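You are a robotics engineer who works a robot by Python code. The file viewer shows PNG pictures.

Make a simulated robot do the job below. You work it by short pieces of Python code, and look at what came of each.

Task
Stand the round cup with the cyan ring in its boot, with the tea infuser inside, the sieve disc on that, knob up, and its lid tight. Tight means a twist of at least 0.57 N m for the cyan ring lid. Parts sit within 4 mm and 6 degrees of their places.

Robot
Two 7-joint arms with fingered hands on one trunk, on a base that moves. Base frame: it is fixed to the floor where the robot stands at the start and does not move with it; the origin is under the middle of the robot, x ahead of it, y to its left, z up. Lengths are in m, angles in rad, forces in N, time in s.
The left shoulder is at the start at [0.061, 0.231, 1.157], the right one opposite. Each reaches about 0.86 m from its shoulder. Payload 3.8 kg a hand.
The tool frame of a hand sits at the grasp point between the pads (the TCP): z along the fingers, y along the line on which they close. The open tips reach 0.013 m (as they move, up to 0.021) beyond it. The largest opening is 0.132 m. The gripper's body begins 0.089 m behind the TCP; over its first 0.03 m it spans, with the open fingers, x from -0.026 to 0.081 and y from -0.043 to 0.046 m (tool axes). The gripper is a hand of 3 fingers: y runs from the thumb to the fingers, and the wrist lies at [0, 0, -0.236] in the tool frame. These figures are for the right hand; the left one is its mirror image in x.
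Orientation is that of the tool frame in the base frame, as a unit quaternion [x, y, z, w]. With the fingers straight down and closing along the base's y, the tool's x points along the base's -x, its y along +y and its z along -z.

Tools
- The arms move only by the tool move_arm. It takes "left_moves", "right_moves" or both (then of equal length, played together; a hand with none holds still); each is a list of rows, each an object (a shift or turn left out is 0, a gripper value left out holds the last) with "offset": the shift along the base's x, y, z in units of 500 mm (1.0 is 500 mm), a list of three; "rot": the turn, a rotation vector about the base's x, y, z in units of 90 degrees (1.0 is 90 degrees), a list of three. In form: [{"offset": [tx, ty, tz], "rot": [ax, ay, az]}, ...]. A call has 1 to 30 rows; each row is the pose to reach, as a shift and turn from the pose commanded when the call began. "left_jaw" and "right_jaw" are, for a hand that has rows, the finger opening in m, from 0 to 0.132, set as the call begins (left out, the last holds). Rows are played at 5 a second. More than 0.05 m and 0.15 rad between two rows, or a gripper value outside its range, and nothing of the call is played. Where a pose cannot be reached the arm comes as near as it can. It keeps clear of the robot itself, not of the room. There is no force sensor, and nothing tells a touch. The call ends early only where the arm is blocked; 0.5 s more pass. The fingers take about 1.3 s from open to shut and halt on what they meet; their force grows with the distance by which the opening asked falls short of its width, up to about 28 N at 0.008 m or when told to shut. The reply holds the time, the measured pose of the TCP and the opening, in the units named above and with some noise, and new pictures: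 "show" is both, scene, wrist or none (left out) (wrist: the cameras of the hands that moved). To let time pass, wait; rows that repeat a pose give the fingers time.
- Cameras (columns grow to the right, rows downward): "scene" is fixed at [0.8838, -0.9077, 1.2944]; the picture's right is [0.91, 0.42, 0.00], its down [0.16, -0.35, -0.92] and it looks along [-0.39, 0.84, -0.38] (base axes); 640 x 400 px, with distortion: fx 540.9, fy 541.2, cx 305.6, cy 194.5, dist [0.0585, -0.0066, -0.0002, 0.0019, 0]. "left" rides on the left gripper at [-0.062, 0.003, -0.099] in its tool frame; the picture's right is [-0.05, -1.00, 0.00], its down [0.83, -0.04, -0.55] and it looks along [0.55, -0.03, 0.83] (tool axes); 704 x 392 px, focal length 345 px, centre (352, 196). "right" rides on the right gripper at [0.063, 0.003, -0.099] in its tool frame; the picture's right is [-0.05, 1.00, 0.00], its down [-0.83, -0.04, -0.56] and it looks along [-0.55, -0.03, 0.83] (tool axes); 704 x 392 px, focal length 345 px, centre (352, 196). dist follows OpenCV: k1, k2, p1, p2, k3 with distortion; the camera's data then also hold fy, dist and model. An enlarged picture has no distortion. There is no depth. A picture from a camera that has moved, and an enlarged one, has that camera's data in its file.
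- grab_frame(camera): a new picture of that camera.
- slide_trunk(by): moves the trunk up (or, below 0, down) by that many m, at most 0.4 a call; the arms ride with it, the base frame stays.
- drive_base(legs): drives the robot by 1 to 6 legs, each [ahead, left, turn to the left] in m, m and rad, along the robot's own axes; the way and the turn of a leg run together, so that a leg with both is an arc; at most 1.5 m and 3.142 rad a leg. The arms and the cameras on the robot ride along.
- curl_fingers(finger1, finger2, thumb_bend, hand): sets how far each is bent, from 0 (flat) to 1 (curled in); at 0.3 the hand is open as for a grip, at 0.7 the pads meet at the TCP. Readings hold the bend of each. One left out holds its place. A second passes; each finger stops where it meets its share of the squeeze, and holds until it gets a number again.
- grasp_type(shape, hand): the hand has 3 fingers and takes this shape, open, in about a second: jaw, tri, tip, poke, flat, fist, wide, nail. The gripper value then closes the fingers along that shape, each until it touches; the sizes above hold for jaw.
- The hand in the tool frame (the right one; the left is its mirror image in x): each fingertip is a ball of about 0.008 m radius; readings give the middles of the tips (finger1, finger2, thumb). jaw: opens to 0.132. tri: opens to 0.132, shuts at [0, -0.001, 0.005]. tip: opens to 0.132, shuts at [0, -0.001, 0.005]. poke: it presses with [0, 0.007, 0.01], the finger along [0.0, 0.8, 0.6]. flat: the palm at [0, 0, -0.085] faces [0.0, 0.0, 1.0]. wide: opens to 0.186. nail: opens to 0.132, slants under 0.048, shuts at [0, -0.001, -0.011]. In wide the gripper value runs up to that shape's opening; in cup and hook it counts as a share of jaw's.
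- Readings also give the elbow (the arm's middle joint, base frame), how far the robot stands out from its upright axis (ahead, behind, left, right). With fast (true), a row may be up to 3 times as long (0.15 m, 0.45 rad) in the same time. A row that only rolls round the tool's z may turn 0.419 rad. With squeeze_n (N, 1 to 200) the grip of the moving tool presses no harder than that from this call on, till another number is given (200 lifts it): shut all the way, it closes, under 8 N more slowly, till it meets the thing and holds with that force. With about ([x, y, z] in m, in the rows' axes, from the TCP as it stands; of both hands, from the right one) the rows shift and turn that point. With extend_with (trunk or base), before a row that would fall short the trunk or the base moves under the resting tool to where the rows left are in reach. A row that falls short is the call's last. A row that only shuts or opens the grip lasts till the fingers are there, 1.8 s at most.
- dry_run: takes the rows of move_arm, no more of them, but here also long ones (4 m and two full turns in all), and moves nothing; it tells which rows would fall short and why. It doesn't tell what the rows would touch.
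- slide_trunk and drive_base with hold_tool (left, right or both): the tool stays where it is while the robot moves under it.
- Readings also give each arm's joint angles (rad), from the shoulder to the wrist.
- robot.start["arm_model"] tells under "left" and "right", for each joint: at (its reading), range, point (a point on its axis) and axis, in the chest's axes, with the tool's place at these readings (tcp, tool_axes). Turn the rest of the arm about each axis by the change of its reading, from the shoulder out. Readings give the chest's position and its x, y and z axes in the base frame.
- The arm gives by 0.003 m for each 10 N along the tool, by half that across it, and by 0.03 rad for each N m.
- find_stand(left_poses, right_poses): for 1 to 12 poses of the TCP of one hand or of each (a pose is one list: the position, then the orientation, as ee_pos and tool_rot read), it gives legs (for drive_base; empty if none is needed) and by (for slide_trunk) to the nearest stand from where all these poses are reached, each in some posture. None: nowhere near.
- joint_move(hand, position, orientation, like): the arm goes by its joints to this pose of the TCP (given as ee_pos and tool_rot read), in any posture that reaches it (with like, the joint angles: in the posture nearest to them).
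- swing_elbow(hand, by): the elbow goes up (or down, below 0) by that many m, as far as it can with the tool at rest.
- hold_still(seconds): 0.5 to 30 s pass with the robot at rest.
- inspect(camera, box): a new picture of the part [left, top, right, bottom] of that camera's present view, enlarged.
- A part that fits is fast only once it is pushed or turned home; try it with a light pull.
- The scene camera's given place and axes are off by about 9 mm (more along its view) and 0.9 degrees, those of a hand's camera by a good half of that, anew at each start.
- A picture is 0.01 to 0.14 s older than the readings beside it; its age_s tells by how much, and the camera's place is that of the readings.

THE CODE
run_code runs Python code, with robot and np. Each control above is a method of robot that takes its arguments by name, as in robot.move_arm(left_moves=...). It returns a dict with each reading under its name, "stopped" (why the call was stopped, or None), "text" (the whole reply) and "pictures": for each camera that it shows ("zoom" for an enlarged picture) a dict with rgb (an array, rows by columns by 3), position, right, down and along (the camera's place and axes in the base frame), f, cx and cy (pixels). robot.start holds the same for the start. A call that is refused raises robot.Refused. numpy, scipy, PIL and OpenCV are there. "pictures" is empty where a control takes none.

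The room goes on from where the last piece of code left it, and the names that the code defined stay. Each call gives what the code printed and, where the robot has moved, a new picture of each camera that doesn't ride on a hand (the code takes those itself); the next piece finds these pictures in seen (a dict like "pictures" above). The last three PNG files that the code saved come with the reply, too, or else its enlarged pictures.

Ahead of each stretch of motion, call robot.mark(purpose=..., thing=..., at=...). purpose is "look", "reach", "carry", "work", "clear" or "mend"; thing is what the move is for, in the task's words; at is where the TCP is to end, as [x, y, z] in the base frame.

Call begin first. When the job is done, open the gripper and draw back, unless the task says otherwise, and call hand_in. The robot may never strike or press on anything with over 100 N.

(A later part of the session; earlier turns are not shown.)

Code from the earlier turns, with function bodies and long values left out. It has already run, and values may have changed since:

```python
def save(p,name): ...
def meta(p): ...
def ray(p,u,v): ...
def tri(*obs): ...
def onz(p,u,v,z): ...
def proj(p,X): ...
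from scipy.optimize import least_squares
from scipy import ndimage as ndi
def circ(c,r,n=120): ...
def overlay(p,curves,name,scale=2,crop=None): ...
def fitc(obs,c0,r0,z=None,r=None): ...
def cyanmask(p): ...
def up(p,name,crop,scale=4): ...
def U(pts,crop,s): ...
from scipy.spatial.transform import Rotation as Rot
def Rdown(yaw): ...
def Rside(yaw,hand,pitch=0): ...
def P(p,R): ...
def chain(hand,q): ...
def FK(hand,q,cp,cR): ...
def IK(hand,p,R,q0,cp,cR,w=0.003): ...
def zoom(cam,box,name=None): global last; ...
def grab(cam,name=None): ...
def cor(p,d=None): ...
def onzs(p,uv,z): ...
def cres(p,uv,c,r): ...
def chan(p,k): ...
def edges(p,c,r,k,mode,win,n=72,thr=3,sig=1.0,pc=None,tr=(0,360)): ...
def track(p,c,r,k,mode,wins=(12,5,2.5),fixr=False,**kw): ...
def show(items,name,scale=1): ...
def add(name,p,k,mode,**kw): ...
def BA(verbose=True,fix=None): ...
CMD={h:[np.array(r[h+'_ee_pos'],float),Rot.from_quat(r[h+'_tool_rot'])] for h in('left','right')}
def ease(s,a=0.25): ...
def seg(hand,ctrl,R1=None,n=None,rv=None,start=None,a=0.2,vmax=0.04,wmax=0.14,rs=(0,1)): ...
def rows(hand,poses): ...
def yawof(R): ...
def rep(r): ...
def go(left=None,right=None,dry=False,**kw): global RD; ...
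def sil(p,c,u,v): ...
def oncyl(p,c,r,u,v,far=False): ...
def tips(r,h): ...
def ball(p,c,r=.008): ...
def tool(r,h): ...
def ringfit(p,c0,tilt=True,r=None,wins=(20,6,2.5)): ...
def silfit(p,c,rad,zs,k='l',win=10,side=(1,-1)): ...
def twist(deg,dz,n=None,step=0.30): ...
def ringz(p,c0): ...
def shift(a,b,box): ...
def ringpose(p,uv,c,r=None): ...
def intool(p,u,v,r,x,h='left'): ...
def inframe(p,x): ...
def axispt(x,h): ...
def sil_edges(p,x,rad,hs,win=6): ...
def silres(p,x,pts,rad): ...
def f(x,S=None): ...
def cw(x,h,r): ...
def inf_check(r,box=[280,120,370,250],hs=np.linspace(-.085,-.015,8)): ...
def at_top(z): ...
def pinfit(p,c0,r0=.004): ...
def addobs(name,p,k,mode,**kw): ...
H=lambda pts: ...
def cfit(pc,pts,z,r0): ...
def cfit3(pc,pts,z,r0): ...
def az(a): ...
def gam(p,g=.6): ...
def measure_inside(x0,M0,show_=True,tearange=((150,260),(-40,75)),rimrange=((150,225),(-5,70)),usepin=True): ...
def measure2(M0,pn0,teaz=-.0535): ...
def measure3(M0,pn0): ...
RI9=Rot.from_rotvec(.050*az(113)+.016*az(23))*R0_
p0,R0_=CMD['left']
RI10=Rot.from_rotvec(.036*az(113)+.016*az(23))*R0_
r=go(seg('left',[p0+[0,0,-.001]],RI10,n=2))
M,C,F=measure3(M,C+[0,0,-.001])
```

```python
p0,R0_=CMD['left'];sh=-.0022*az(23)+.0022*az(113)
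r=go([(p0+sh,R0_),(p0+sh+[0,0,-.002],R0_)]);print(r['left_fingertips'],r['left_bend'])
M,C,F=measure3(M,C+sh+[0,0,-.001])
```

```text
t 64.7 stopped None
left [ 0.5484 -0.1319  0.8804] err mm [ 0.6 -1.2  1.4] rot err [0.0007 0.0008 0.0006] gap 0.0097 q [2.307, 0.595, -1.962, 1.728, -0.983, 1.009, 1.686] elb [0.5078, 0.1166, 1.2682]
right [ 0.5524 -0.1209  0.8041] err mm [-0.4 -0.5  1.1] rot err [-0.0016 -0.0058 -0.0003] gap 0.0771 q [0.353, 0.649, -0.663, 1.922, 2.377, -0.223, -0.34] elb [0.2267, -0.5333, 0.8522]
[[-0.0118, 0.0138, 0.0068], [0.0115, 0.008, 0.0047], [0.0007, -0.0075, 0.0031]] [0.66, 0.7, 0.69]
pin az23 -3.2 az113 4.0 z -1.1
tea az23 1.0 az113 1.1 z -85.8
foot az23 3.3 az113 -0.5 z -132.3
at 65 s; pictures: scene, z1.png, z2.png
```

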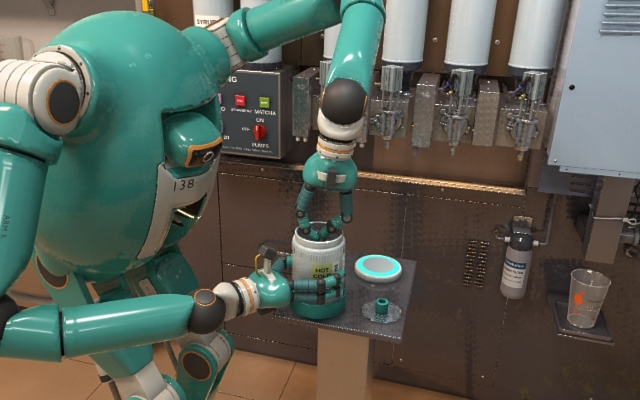

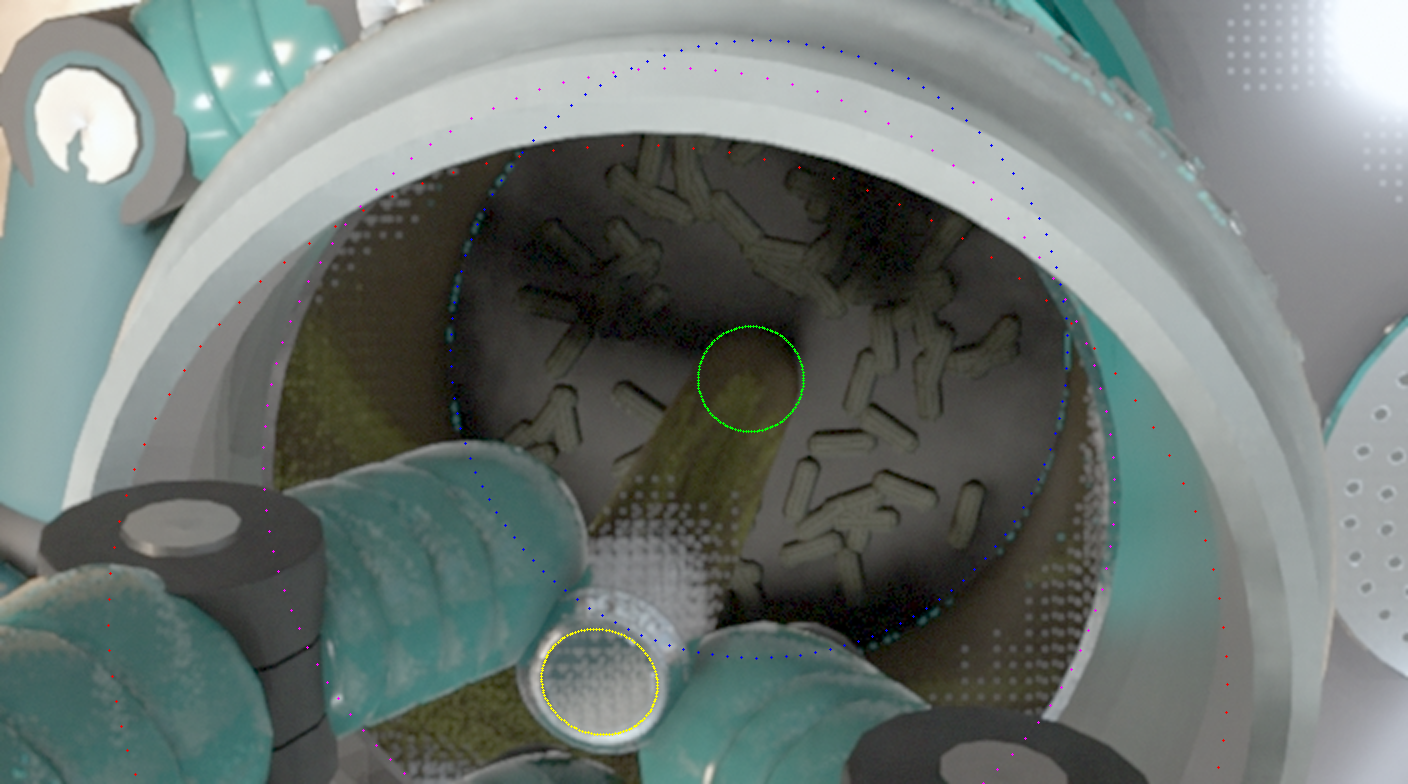

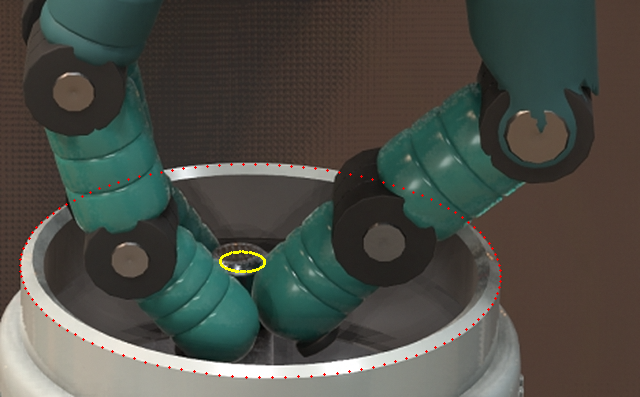

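```python
p0,R0_=CMD['left'];sh=-.0022*az(23)+.0003*az(113)
r=go([(p0+sh,R0_),(p0+sh+[0,0,-.0025],R0_),(p0+sh+[0,0,-.0048],R0_)]);print(r['left_fingertips'],r['left_bend'])
M,C,F=measure3(M,C+sh+[0,0,-.003])
```

```text
t 65.5 stopped None
left [ 0.5472 -0.132   0.8766] err mm [ 1.5 -0.8  2.4] rot err [0.0007 0.0008 0.0006] gap 0.0098 q [2.304, 0.588, -1.965, 1.73, -0.99, 1.0, 1.693] elb [0.5034, 0.1158, 1.2659]
right [ 0.5522 -0.1209  0.804 ] err mm [-0.6 -0.5  1. ] rot err [-0.0016 -0.0058 -0.0003] gap 0.0774 q [0.353, 0.649, -0.663, 1.922, 2.377, -0.223, -0.342] elb [0.2267, -0.5333, 0.8522]
[[-0.0118, 0.0138, 0.0068], [0.0115, 0.008, 0.0047], [-0.0005, -0.0068, 0.0025]] [0.66, 0.7, 0.69]
pin az23 -6.3 az113 2.7 z -6.5
tea az23 -0.5 az113 -3.3 z -91.2
foot az23 2.6 az113 -6.6 z -137.7
at 66 s; pictures: scene, z1.png, z2.png
```

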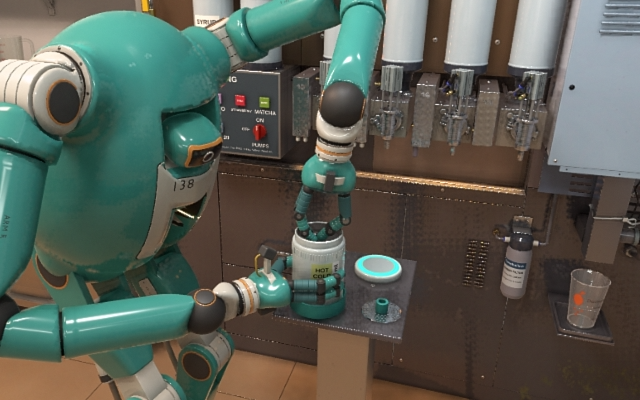

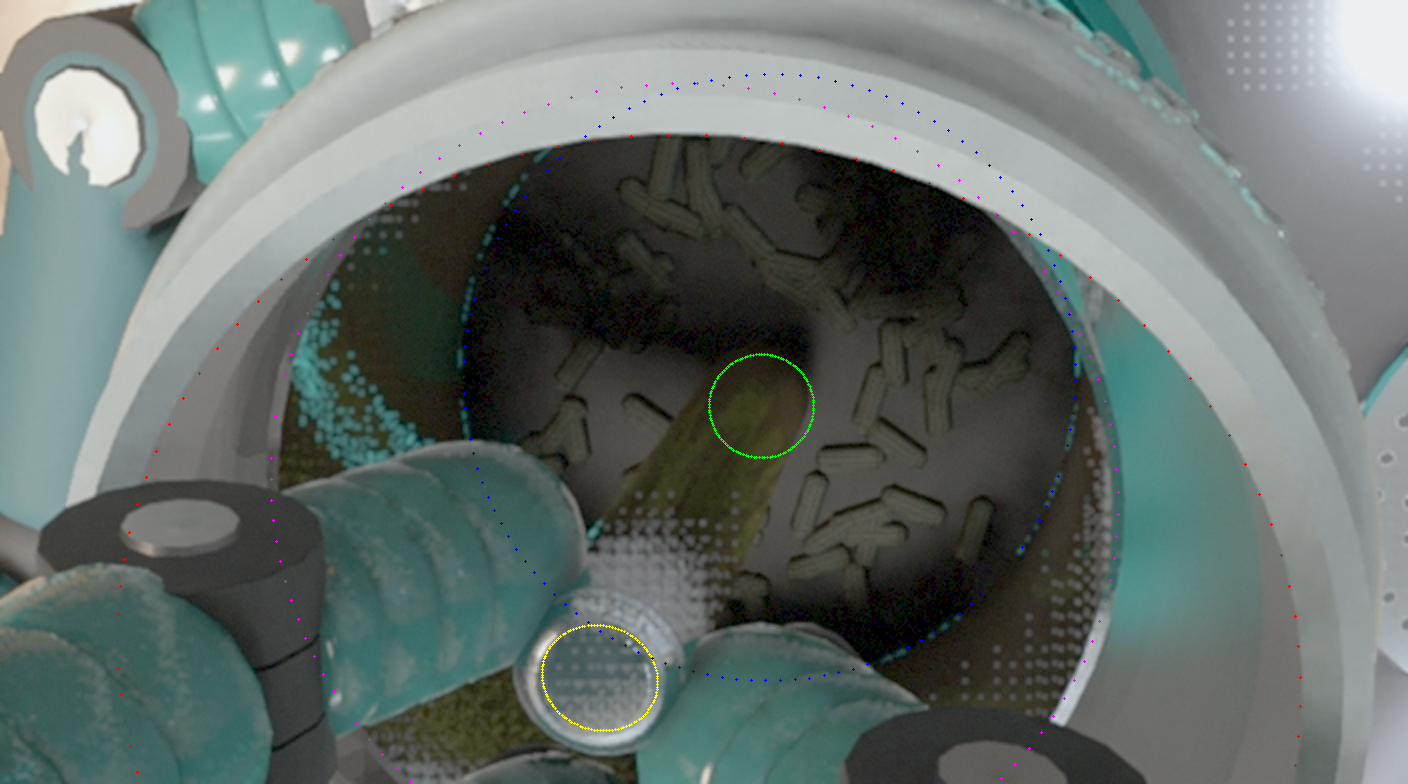

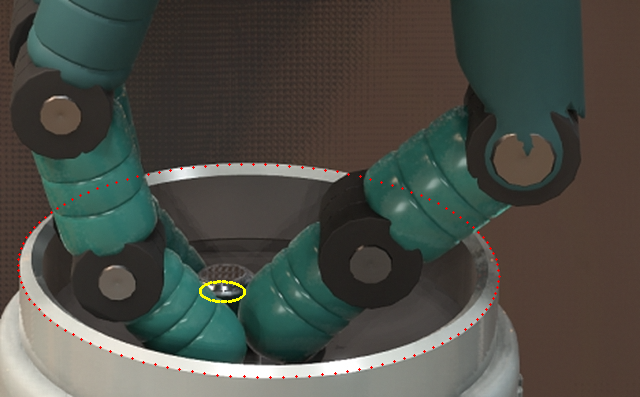

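```python
p0,R0_=CMD['left'];sh=.0040*az(23)-.0032*az(113)
r=go([(p0+.3*sh+[0,0,.004],R0_),(p0+sh+[0,0,.006],R0_)])
r=robot.curl_fingers(thumb_bend=0.675,hand='left');RD=r;rep(r);print(r['left_fingertips'],r['left_bend'])
La=gam(zoom('left',[200,0,520,310]));Lr=gam(zoom('left',[270,20,470,190]),.5);Lp=zoom('left',[300,120,420,200]);Zs=zoom('scene',[295,205,355,245])
overlay(Lr,[],'z1.png',2);save(Zs,'z2.png');save(Lp,'z3.png')
```

```text
t 66.3 stopped None
left [ 0.5521 -0.1346  0.8824] err mm [ 1.5 -2.   2.2] rot err [0.0007 0.0008 0.0006] gap 0.0099 q [2.304, 0.588, -1.957, 1.709, -0.977, 1.021, 1.677] elb [0.5034, 0.1158, 1.2659]
right [ 0.5524 -0.1209  0.8041] err mm [-0.4 -0.5  1.1] rot err [-0.0003 -0.0051  0.0009] gap 0.0774 q [0.353, 0.649, -0.663, 1.922, 2.377, -0.223, -0.34] elb [0.2267, -0.5333, 0.8522]
t 67.2 stopped None
left [ 0.552  -0.1347  0.8824] err mm [ 1.4 -2.1  2.2] rot err [0.0007 0.0008 0.0006] gap 0.0108 q [2.306, 0.588, -1.957, 1.709, -0.977, 1.019, 1.677] elb [0.5085, 0.1147, 1.2648]
right [ 0.5523 -0.1209  0.8041] err mm [-0.5 -0.5  1.1] rot err [-0.0003 -0.0051  0.0009] gap 0.0774 q [0.353, 0.651, -0.663, 1.922, 2.377, -0.223, -0.34] elb [0.2267, -0.5333, 0.8522]
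[[-0.0119, 0.0103, 0.0063], [0.0115, 0.008, 0.0047], [-0.0001, -0.0131, 0.0023]] [0.68, 0.7, 0.66]
at 67 s; pictures: scene, z1.png, z2.png, z3.png
```

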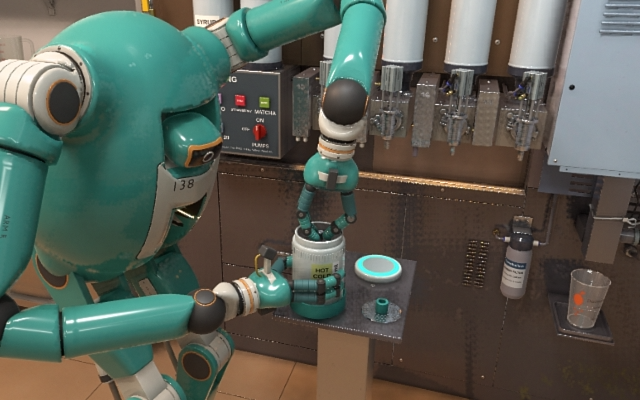

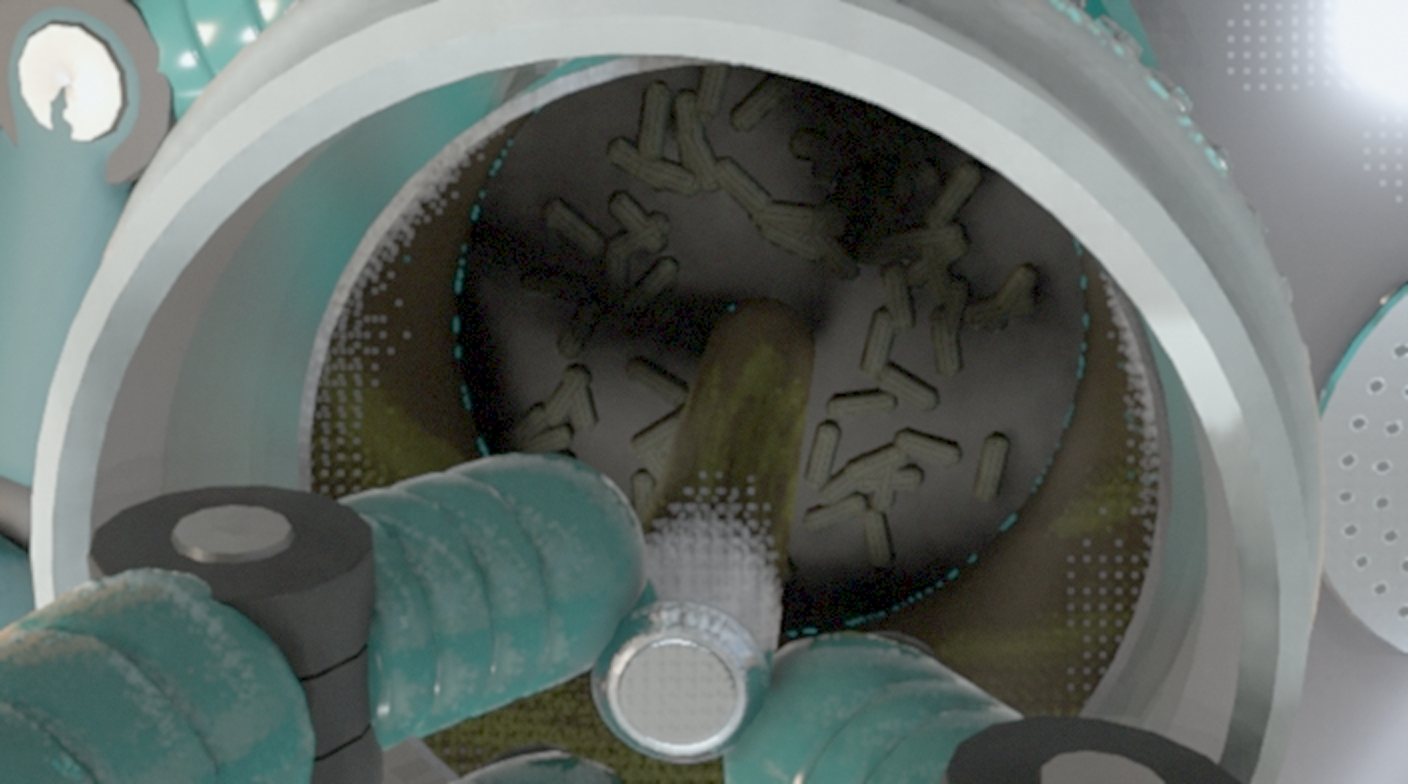

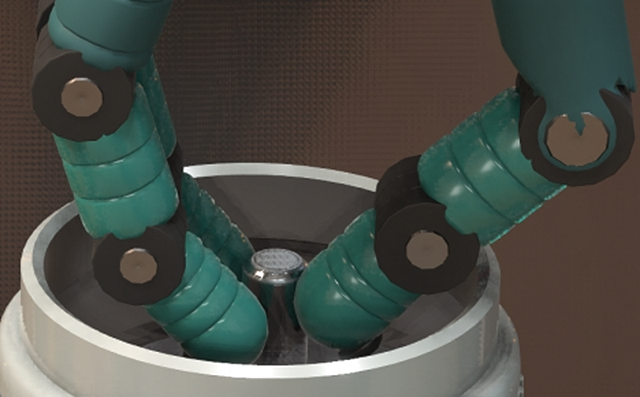

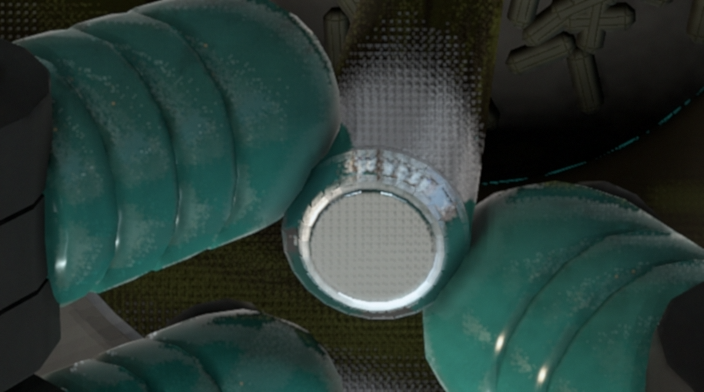

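```python
def measure4(pinS,pinP,tea,rim,M0,pics=None,draw=True):
    La,Lr,Lp,Zs=pics
    M=M0.copy()
    for w in(8,3):
        uvS=edges(Zs,M,.0427,'l','fall',w,thr=3)
        s=least_squares(lambda x:cres(cor(Zs),uvS,np.r_[x[0],x[1],.8815],.0427)*Zs['f'],M[:2],x_scale=1e-3,loss='cauchy');M=np.r_[s.x,.8815]
    best=None
    for d in[(a,b,c) for a in(-.0015,0,.0015) for b in(-.0015,0,.0015) for c in(-.002,0,.002)]:
        ML=M+d-[0,0,.0012];uv=edges(La,ML,.0384,'l','rise',3,thr=1.5,tr=(40,180),n=20)
        if len(uv)<5: continue
        v=np.vstack([uv]+[e for e in[edges(La,ML,.0384,'l','rise',3,thr=1.5,tr=(265,320),n=10)] if len(e)])
        im=ndi.gaussian_gradient_magnitude(chan(La,'l'),1);sc=ndi.map_coordinates(im,[v[:,1],v[:,0]],order=1).sum()
        if best is None or sc>best[0]:best=(sc,ML)
    ML=best[1]
    for w in(4,2):
        uvm=np.vstack([e for e in[edges(La,ML,.0384,'l','rise',w,thr=1.5,tr=t,n=n) for t,n in(((20,200),36),((265,320),14))] if len(e)])
        s=least_squares(lambda x:cres(cor(La),uvm,x,.0384)*La['f'],ML,x_scale=1e-3,loss='cauchy');ML=s.x
    off=ML+[0,0,.0012]-M;print('mouth',M,'left-cam offset mm',(off*1e3).round(1),len(uvm))
    def f(x):
        xl=np.r_[x[:3]+off,x[3:]]
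        return np.r_[(proj(cor(Zs),axispt(x,.0312))[0]-pinS)/1.5,(proj(cor(Lp),axispt(xl,.0312))[0]-pinP)/2.5,cres(inframe(Lr,xl),tea,np.array([0,0,-.0535]),.0349)*Lr['f']/1.2,cres(inframe(Lr,xl),rim,np.zeros(3),.0360)*Lr['f']/1.8]
    s=least_squares(f,np.r_[M-[0,0,.034],0,0],x_scale=[1e-3]*3+[1e-2]*2,loss='soft_l1');x=s.x;print('res',s.fun.round(1),'tilt',np.degrees(x[3:]))
    for nm,h in(('pin',.0312),('rim',0),('foot',-.1)):
        d=(axispt(x,h)-M)*1e3;print(nm,'az23 %.1f az113 %.1f z %.1f'%(d@az(23),d@az(113),d[2]))
    xl=np.r_[x[:3]+off,x[3:]]
    if draw: overlay(cor(Lr),[circ(ML,.0384),cw(xl,.0312,.004),cw(xl,0,.036),cw(xl,-.0535,.0349),cw(xl,-.0535,.006)],'z1.png',2)
    return x,M
x,M=measure4((277.5,260),(372,245),H([(500,158),(476,212),(460,275),(458,350),(483,447),(1078,245),(1085,320),(1071,410),(1010,522),(952,573),(880,614),(802,632)]),H([(298,450),(318,335),(365,235),(440,150),(530,92),(620,63),(1135,305),(1162,390),(1170,480),(1160,570),(1125,660)]),M,(La,Lr,Lp,Zs))
```

```text
mouth [ 0.5473 -0.13    0.8815] left-cam offset mm [-0.9  0.1  1.4] 46
res [-0.6  4.  -0.1  0.3  0.1  0.5  0.4  0.3  0.3  0.2  0.4  0.1 -0.1  0.8
  0.   0.4 -0.2  0.1 -0.2 -0.2  0.2  1.3  0.3  0.4  0.5 -0.1 -0. ] tilt [0.2487 0.1884]
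pin az23 2.9 az113 0.1 z 0.2
rim az23 2.8 az113 0.2 z -31.0
foot az23 2.7 az113 0.8 z -131.0
at 67 s; pictures: z1.png
```

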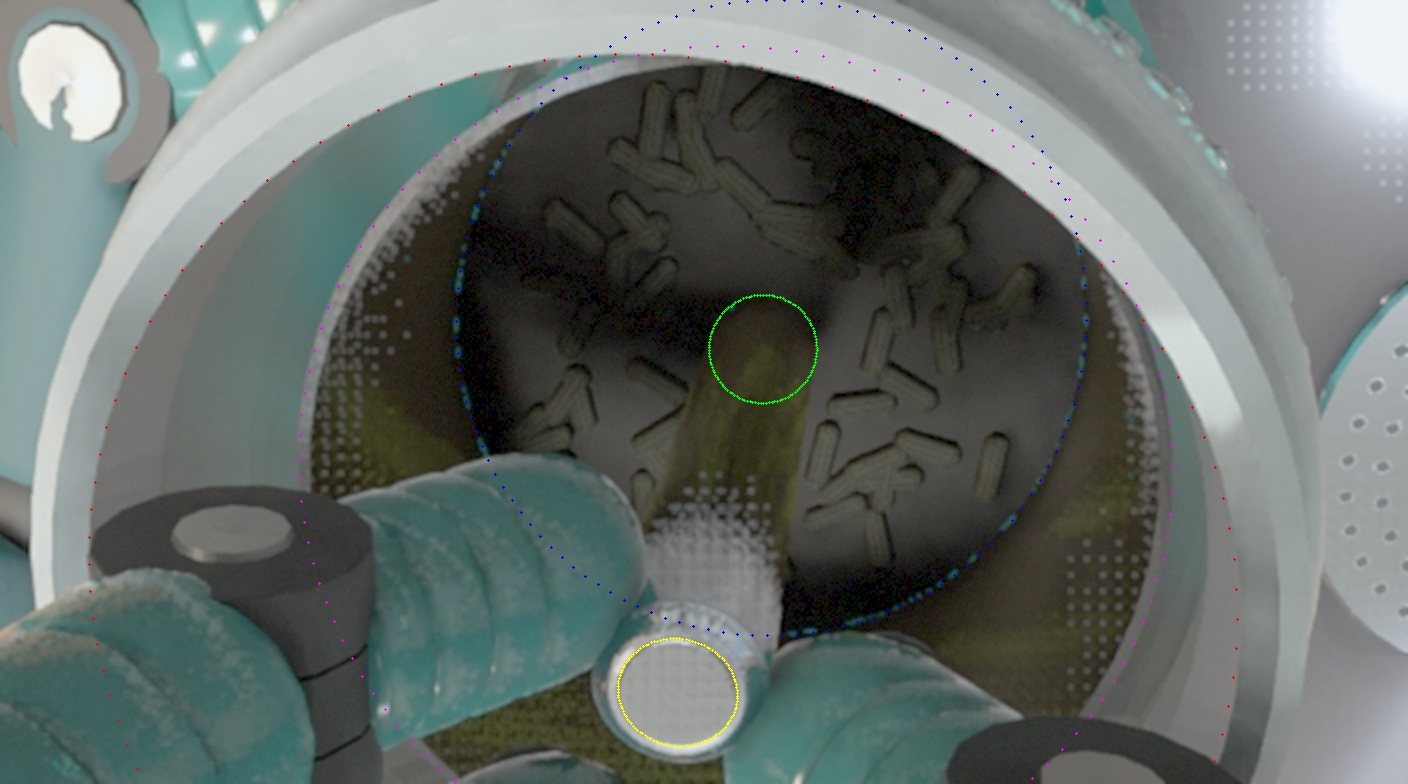

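```python
p0,R0_=CMD['left'];sh=-.0033*az(23)-.0002*az(113)
r=go([(p0+sh,R0_),(p0+sh+[0,0,-.0025],R0_),(p0+sh+[0,0,-.005],R0_)]);print(r['left_fingertips'],r['left_bend'])
La=gam(zoom('left',[200,0,520,310]));Lr=gam(zoom('left',[270,20,470,190]),.5);Lp=zoom('left',[300,120,420,200]);Zs=zoom('scene',[295,205,355,245])
overlay(Lr,[],'z1.png',2);save(Zs,'z2.png');save(Lp,'z3.png')
```

```text
t 68.1 stopped None
left [ 0.5472 -0.1346  0.8749] err mm [-0.5 -0.5 -0.3] rot err [0.0007 0.0008 0.0006] gap 0.0108 q [2.3, 0.581, -1.962, 1.719, -0.988, 1.004, 1.691] elb [0.5084, 0.1144, 1.2648]
right [ 0.5524 -0.1209  0.8041] err mm [-0.4 -0.5  1.1] rot err [-0.001  -0.0039 -0.0022] gap 0.0774 q [0.353, 0.649, -0.663, 1.922, 2.377, -0.223, -0.34] elb [0.2267, -0.5333, 0.8522]
[[-0.012, 0.0108, 0.0059], [0.0115, 0.008, 0.0047], [-0.0007, -0.0121, 0.0024]] [0.68, 0.7, 0.66]
at 68 s; pictures: scene, z1.png, z2.png, z3.png
```

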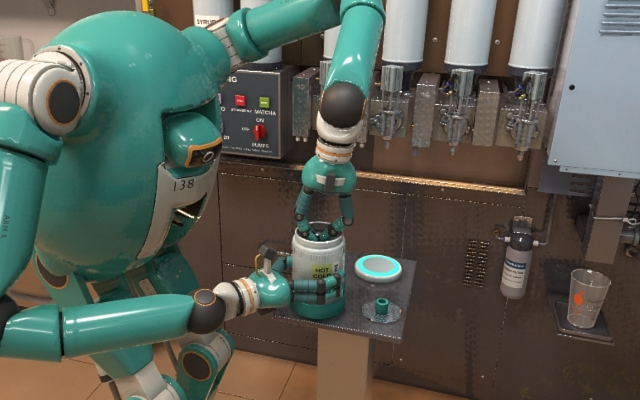

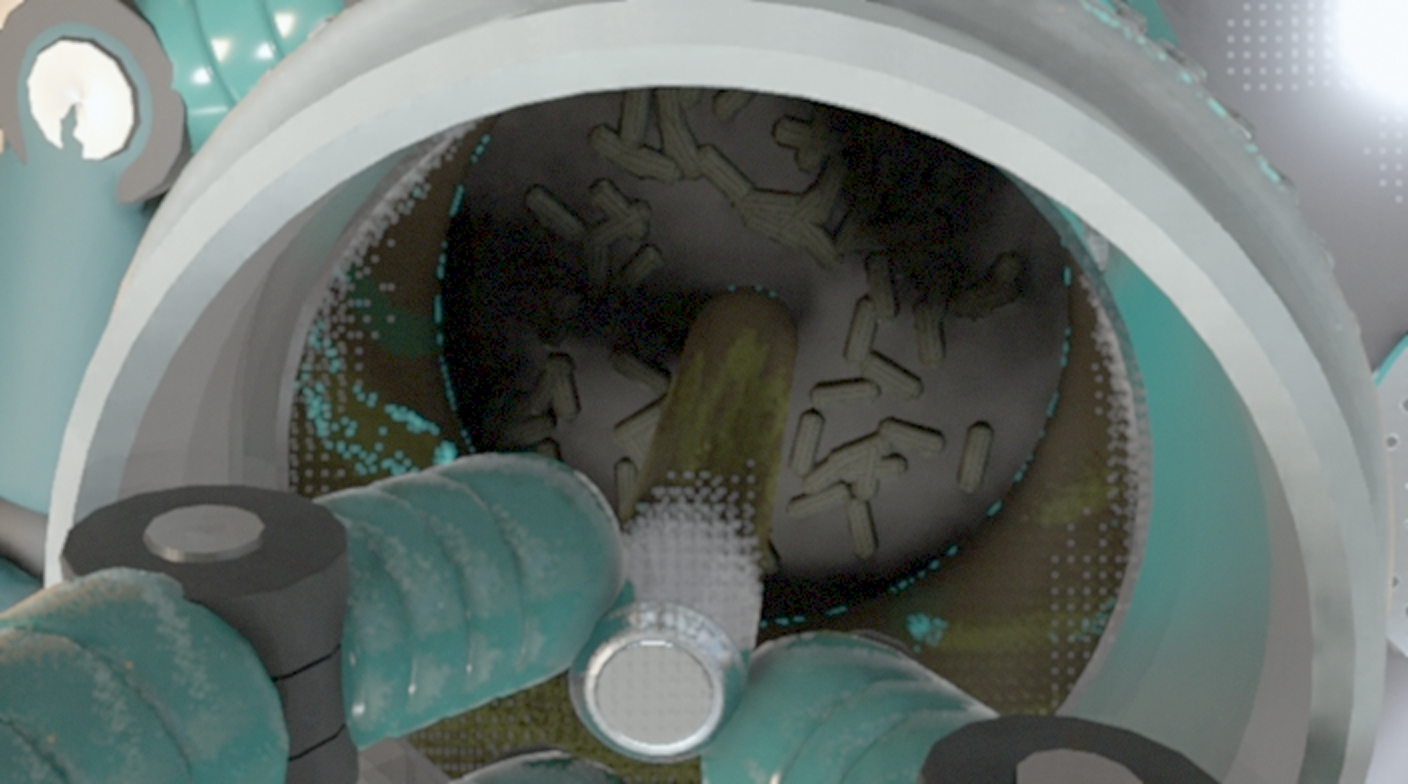

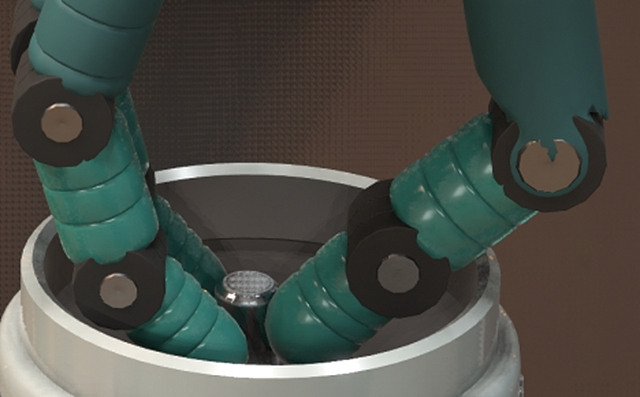

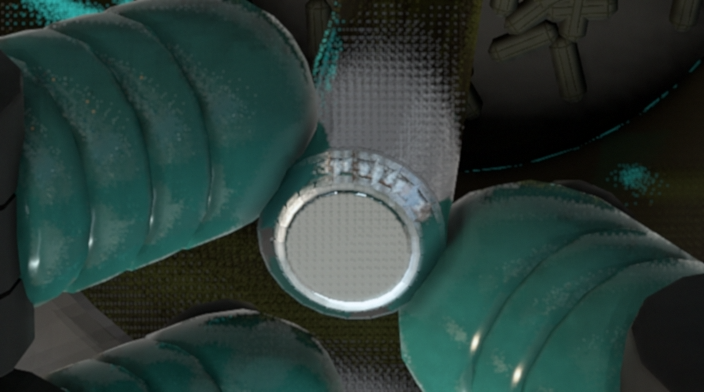

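```python
x,M=measure4((247,281),(348,246),H([(480,147),(456,205),(441,270),(438,310),(449,385),(467,445),(1068,275),(1065,350),(1052,405),(1022,470),(993,510),(950,552),(903,583),(835,612),(785,623)]),H([(276,460),(295,345),(340,245),(410,165),(1090,270),(1130,360),(1150,470),(1143,570),(1110,650)]),M,(La,Lr,Lp,Zs))
```

```text
mouth [ 0.5473 -0.1299  0.8815] left-cam offset mm [-1.   1.1  1.9] 46
res [ 0.9  6.8 -0.1  1.  -0.3  0.5  0.4  0.   0.7 -0.7 -0.3  0.1  0.1  0.2
  0.3  0.5  0.8  0.3 -0.3 -0.7  0.7  1.1  2.1  1.8  1.2 -0.  -1.6 -0.9] tilt [0.8764 1.0209]
pin az23 -2.1 az113 0.4 z -5.2
rim az23 -2.4 az113 1.1 z -36.4
foot az23 -3.4 az113 3.2 z -136.3
at 68 s; pictures: z1.png
```

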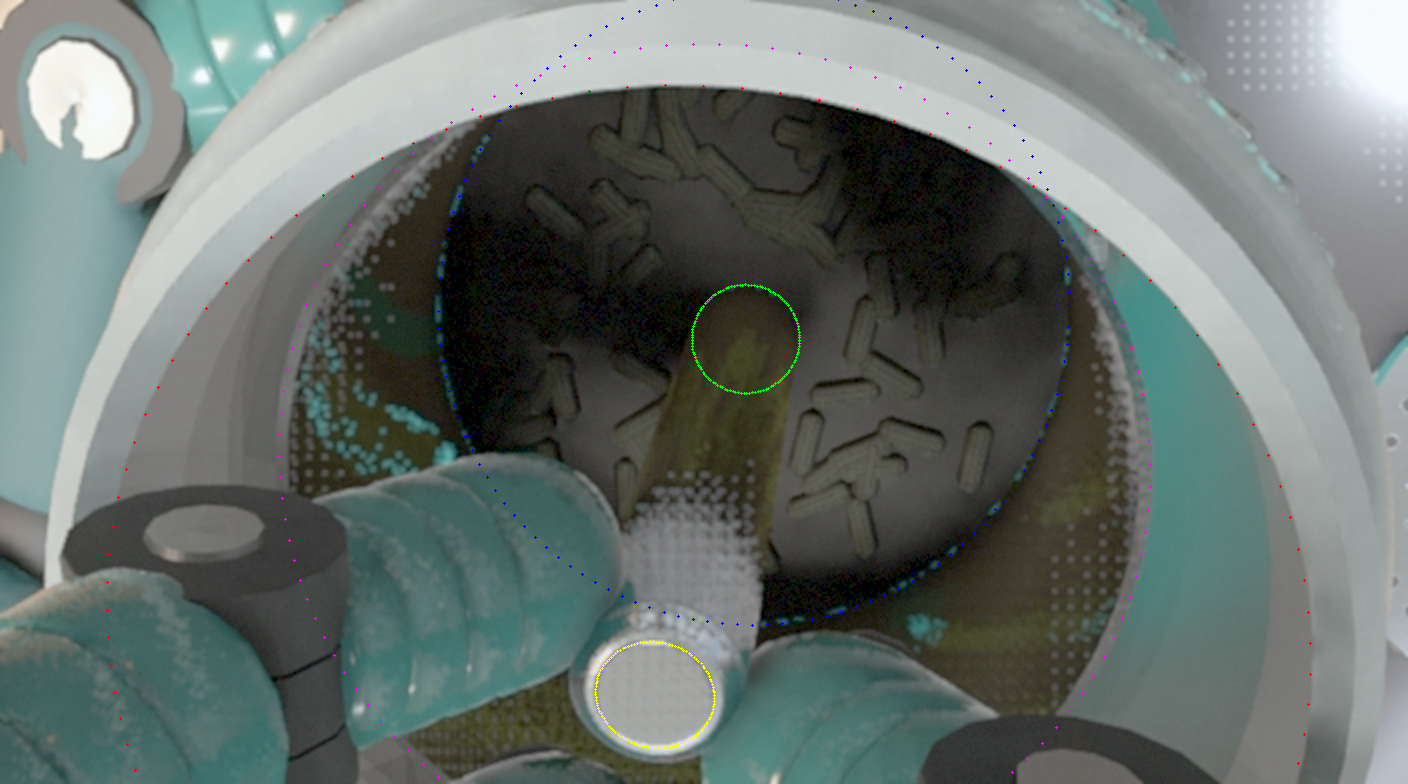

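```python
p0,R0_=CMD['left'];sh=.0012*az(23)-.0016*az(113)+[0,0,.0022]
r=go([(p0+sh,R0_)]);print(r['left_fingertips'],r['left_bend'])
La=gam(zoom('left',[200,0,520,310]));Lr=gam(zoom('left',[270,20,470,190]),.5);Lp=zoom('left',[300,120,420,200]);Zs=zoom('scene',[295,205,355,245])
overlay(Lr,[],'z1.png',2);save(Zs,'z2.png');save(Lp,'z3.png')
```

```text
t 68.7 stopped None
left [ 0.549  -0.1347  0.8792] err mm [-0.4  0.4  1.8] rot err [0.0007 0.0008 0.0006] gap 0.0108 q [2.3, 0.581, -1.958, 1.709, -0.983, 1.012, 1.684] elb [0.5084, 0.1144, 1.2648]
right [ 0.5523 -0.1209  0.8041] err mm [-0.5 -0.5  1.1] rot err [-0.001  -0.0039  0.0016] gap 0.0774 q [0.353, 0.649, -0.663, 1.922, 2.377, -0.223, -0.34] elb [0.2267, -0.5333, 0.8522]
[[-0.012, 0.0108, 0.0059], [0.0115, 0.008, 0.0047], [-0.0007, -0.0121, 0.0024]] [0.68, 0.7, 0.66]
at 69 s; pictures: scene, z1.png, z2.png, z3.png
```

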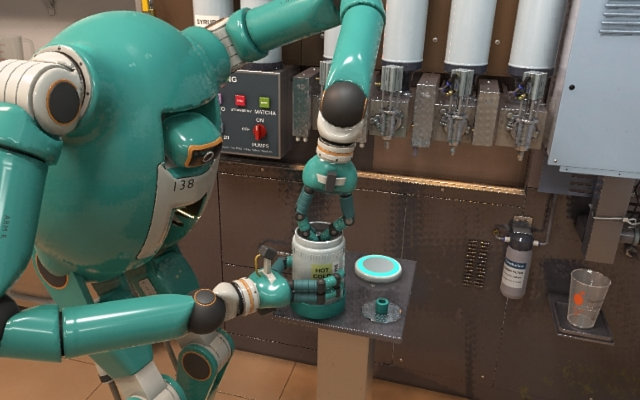

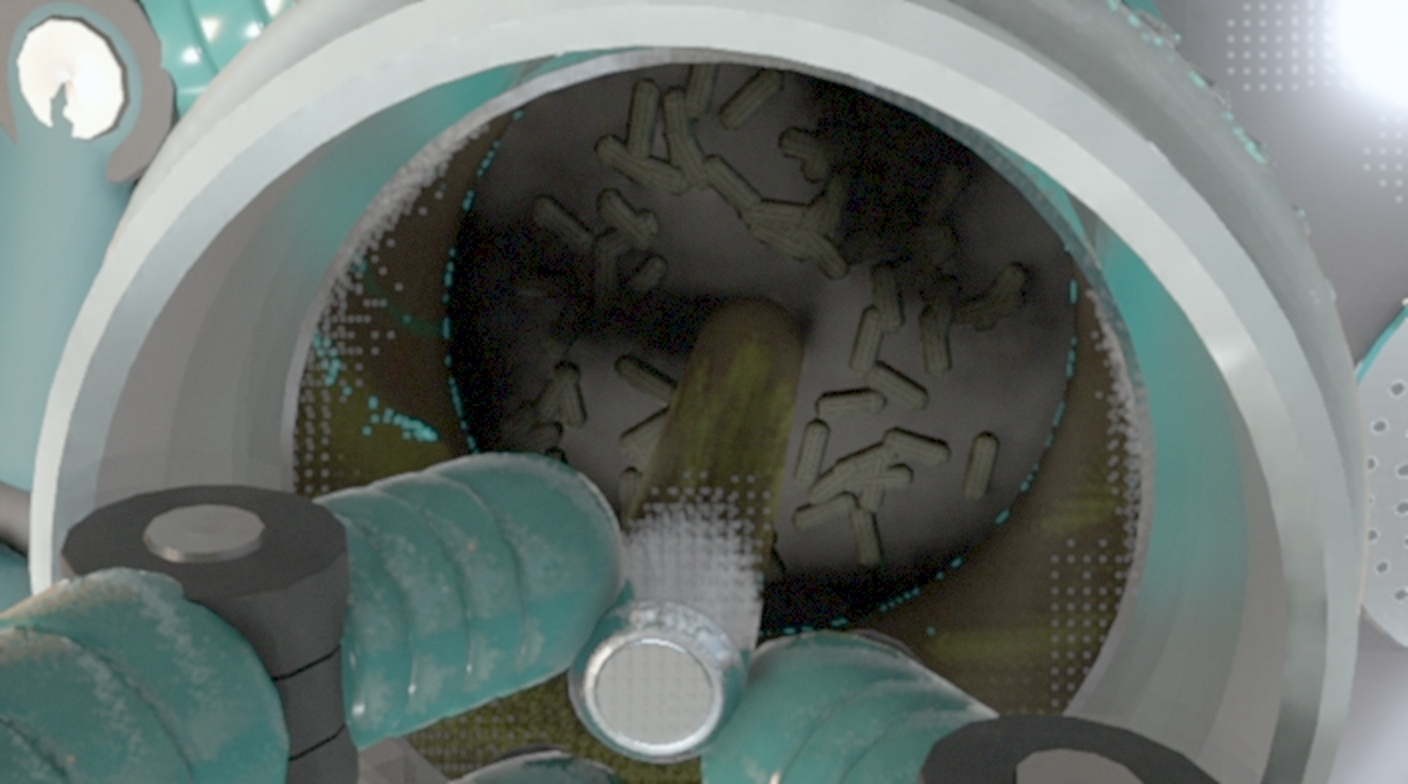

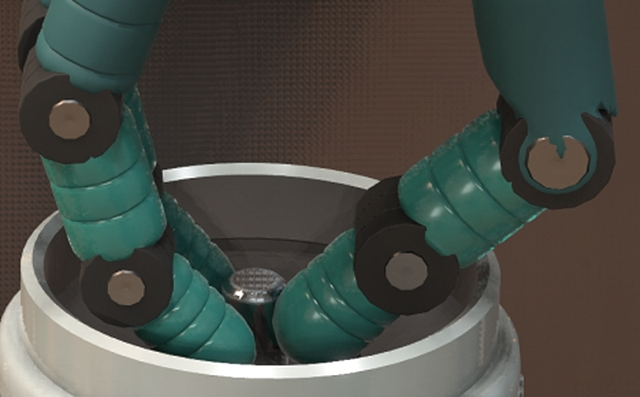

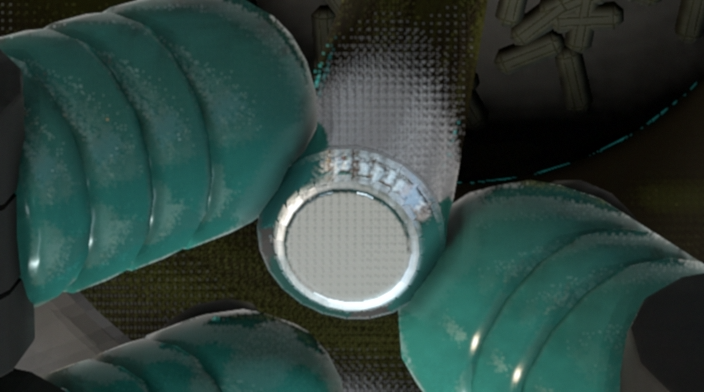

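```python
x,M=measure4((254,278),(348,245),H([(519,115),(487,162),(467,203),(449,270),(447,325),(454,395),(472,445),(1074,290),(1071,360),(1056,420),(1027,485),(1002,518),(955,563),(900,600),(837,623),(790,632)]),H([(279,460),(298,345),(345,245),(420,155),(510,90),(620,55),(1090,262),(1132,360),(1153,470),(1146,570),(1113,650)]),M,(La,Lr,Lp,Zs))
```

```text
mouth [ 0.5473 -0.13    0.8815] left-cam offset mm [1.6 1.5 2.4] 45
res [ 2.   5.4 -0.7  0.5  0.4  0.4  0.1 -0.   0.6 -0.3  0.1 -0.1  0.2  0.4
 -0.4  0.1  0.6  0.1  0.5  0.3 -0.9  0.2  0.9  0.7 -0.4  0.2  0.8  1.2
  0.  -1.2 -0.1] tilt [0.4595 0.0064]
pin az23 -0.5 az113 -1.0 z -3.4
rim az23 -0.4 az113 -0.8 z -34.6
foot az23 -0.1 az113 -0.0 z -134.6
at 69 s; pictures: z1.png
```

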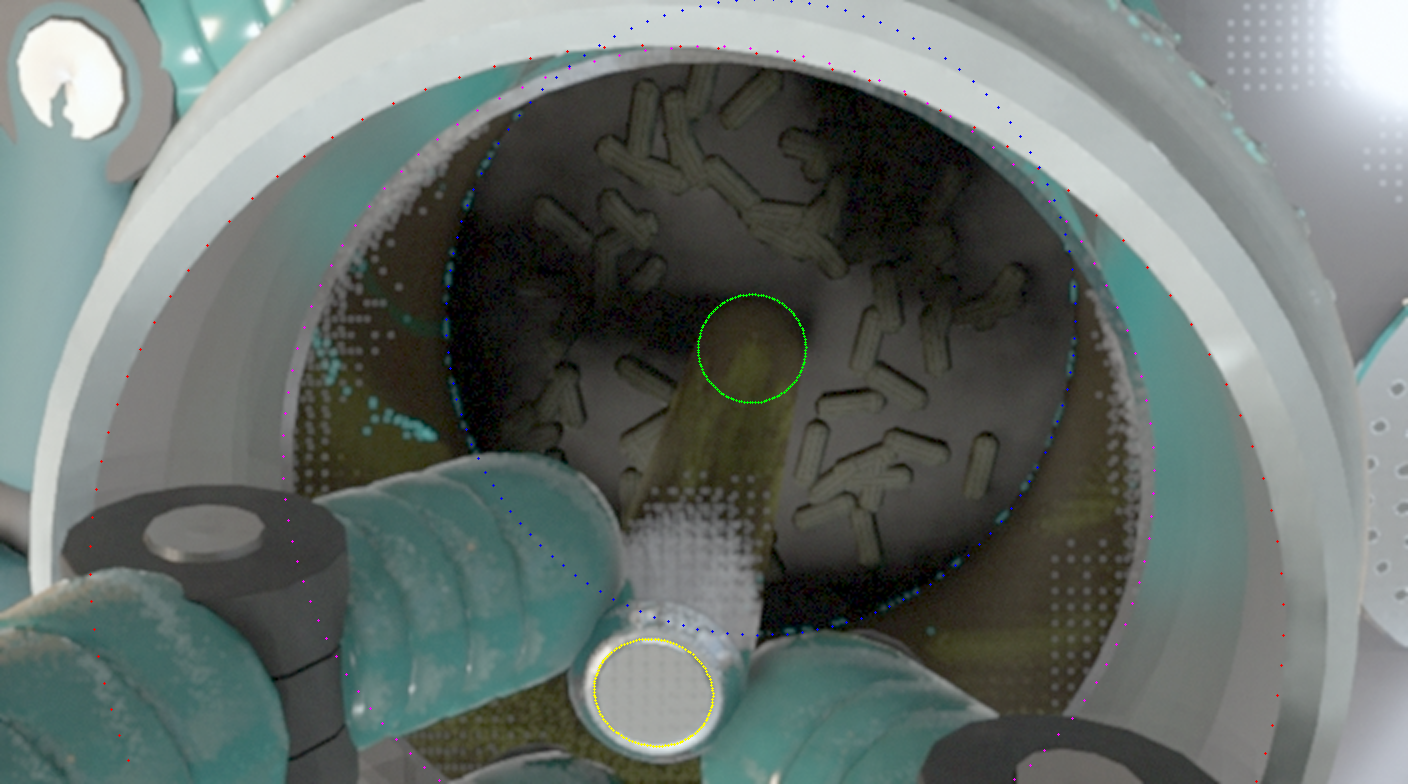

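```python
p0,R0_=CMD['left']
robot.mark(purpose='clear',thing='tea infuser',at=[float(p0[0]),float(p0[1]),.915])
r=robot.curl_fingers(finger1=0.65,thumb_bend=0.655,hand='left');RD=r;print(r['left_fingertips'],r['left_bend'])
Zs0=zoom('scene',[295,205,355,245],'z3.png')
LL=seg('left',[p0+[0,0,.02],np.r_[p0[:2]+[.002,.004],.915]],Rdown(108),n=5,rs=(.3,1))
r=go(LL)
LaS=zoom('left',[230,0,490,220]);overlay(gam(LaS),[],'z1.png',2)
ZsS=zoom('scene',[295,205,355,245],'z2.png')
```

```text
[[-0.0121, 0.0155, 0.0051], [0.0115, 0.008, 0.0047], [-0.0005, -0.0159, 0.0034]] [0.65, 0.7, 0.65]
t 71.4 stopped None
left [ 0.5514 -0.1308  0.9154] err mm [0.  0.3 0.4] rot err [-0.0016  0.0012 -0.0004] gap 0.0198 q [2.431, 0.623, -1.965, 1.841, -1.084, 0.979, 1.744] elb [0.4884, 0.114, 1.3078]
right [ 0.5523 -0.1209  0.8041] err mm [-0.5 -0.5  1.1] rot err [ 0.0004 -0.0063  0.0016] gap 0.0773 q [0.353, 0.649, -0.663, 1.922, 2.377, -0.223, -0.34] elb [0.2267, -0.5333, 0.8522]
at 71 s; pictures: scene, z3.png, z1.png, z2.png
```

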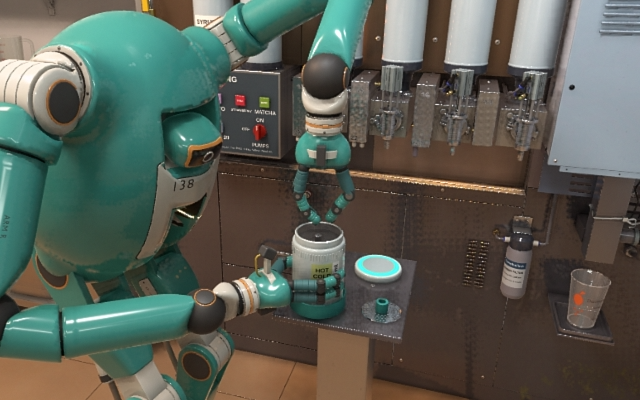

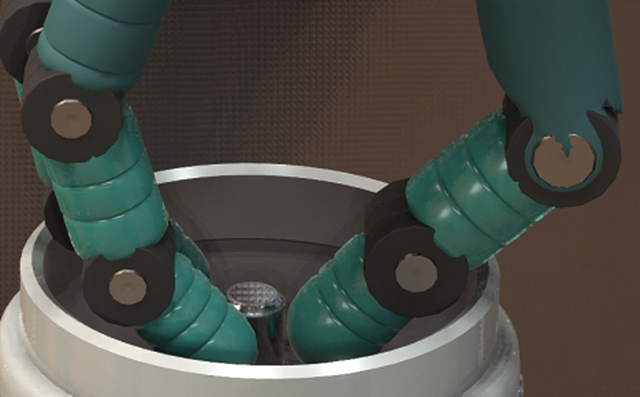

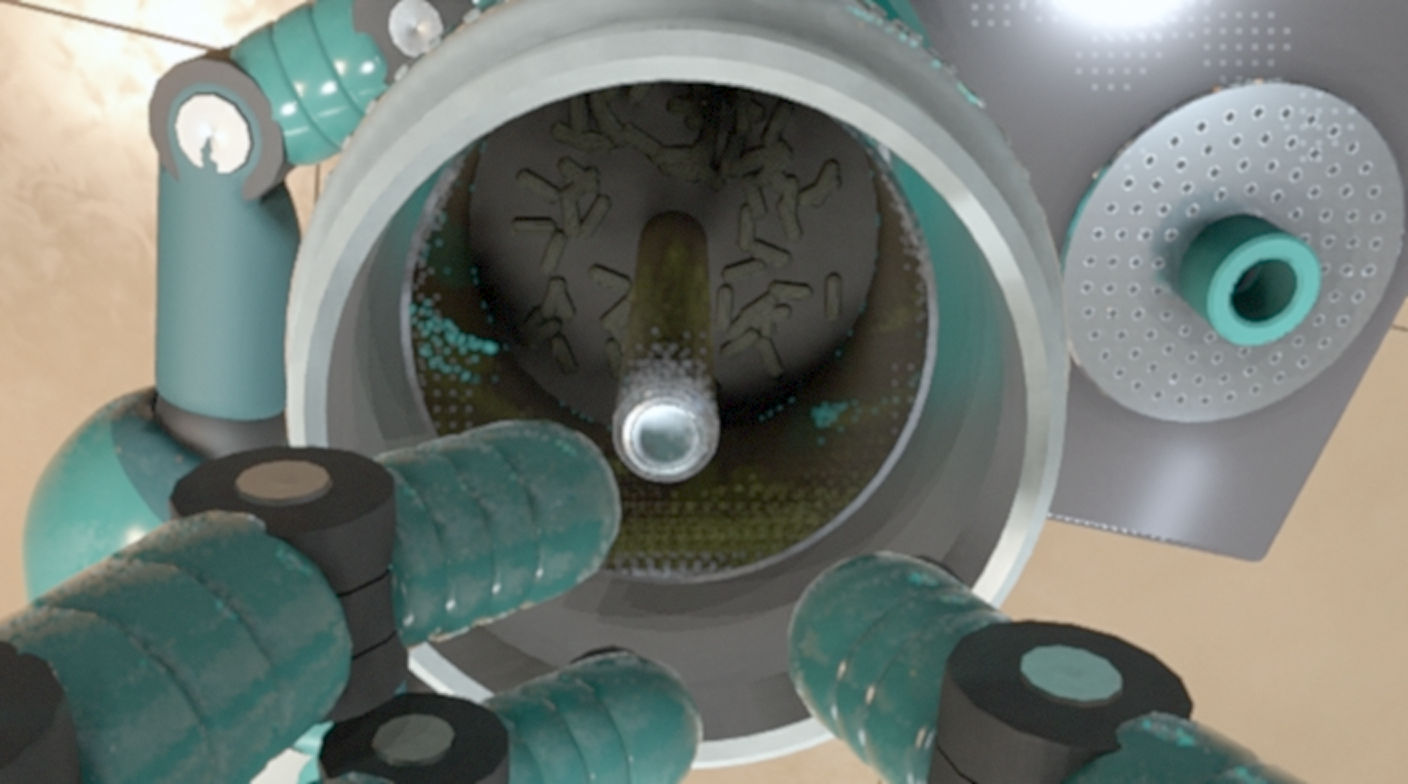

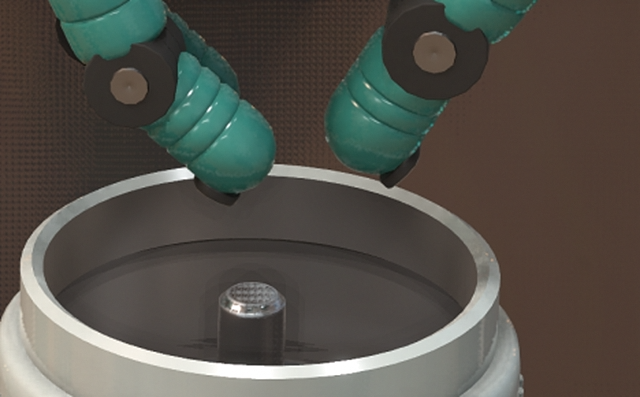

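```python
pinc,e=tri((cor(LaS),333,218),(cor(ZsS),252.5,294));print('pin',pinc,e)
kc=np.array([.6631,-.1032,.7553]);RK=Rdown(65);gk=kc-RK.apply([0,.0017,0])+[0,.001,0];gk[2]=.7535
LL=seg('left',[[.62,-.115,.93],[.675,-.10,.945],[.668,-.103,.88],gk+[.002,0,.07],gk],RK,n=12,rs=(0,.6),a=.25)
for p,R in LL: print(p,round(yawof(R)),round(np.linalg.norm(p[:2]-M[:2]),3))
d=go(LL,dry=True)
if 'every row is in reach' in d['text']:
    robot.mark(purpose='reach',thing='sieve disc',at=[float(a) for a in gk])
    r=go(LL,left_jaw=0.034);print(r['left_fingertips'])
    Zk=zoom('scene',[345,270,420,325],'z1.png');Lk2=zoom('left',[250,100,470,260],'z2.png')
    p,R=tool(r,'left');uv,c,rr=track(Lk2,kc,.011,'cy','fall',thr=3,wins=(25,6,3),n=36);c=cfit3(cor(Lk2),uv,.755,.011);print(c,len(uv),'in tool',R.inv().apply(c-p))
```

```text
pin [ 0.5458 -0.129   0.8753] [0.0003, 0.0003]
[ 0.5561 -0.13    0.916 ] 107 0.009
[ 0.5702 -0.1266  0.9191] 103 0.023
[ 0.5939 -0.1209  0.9234] 96 0.047
[ 0.6226 -0.1138  0.9243] 88 0.077
[ 0.6486 -0.1073  0.9127] 80 0.104
[ 0.6618 -0.1041  0.8867] 72 0.117
[ 0.6658 -0.1031  0.8574] 65 0.122
[ 0.6665 -0.1029  0.8277] 65 0.122
[ 0.6659 -0.1029  0.798 ] 65 0.122
[ 0.6652 -0.1029  0.7733] 65 0.121
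[ 0.6648 -0.1029  0.7584] 65 0.121
[ 0.6646 -0.1029  0.7535] 65 0.12
every row is in reach
left fingertips at the last pose, as now bent (base frame): [[0.655, -0.086, 0.749], [0.652, -0.111, 0.749], [0.68, -0.111, 0.75]]
t 74.1 stopped None
left [ 0.6652 -0.1041  0.7533] err mm [ 0.6 -1.2 -0.2] rot err [-0.0006 -0.0028 -0.0028] gap 0.0346 q [1.977, 0.485, -1.957, 1.314, -1.278, 0.97, 0.695] elb [0.5291, 0.1107, 1.1519]
right [ 0.5523 -0.1209  0.8041] err mm [-0.5 -0.5  1.1] rot err [-0.0016 -0.0058 -0.0003] gap 0.0773 q [0.356, 0.654, -0.665, 1.929, 2.377, -0.218, -0.339] elb [0.2277, -0.534, 0.8472]
[[-0.0122, 0.0247, 0.005], [0.0115, 0.0254, 0.0049], [0.0001, -0.0255, 0.0043]]
[ 0.6625 -0.1028  0.7559] 33 in tool [-0.0001  0.003  -0.0026]
at 74 s; pictures: scene, z1.png, z2.png
```

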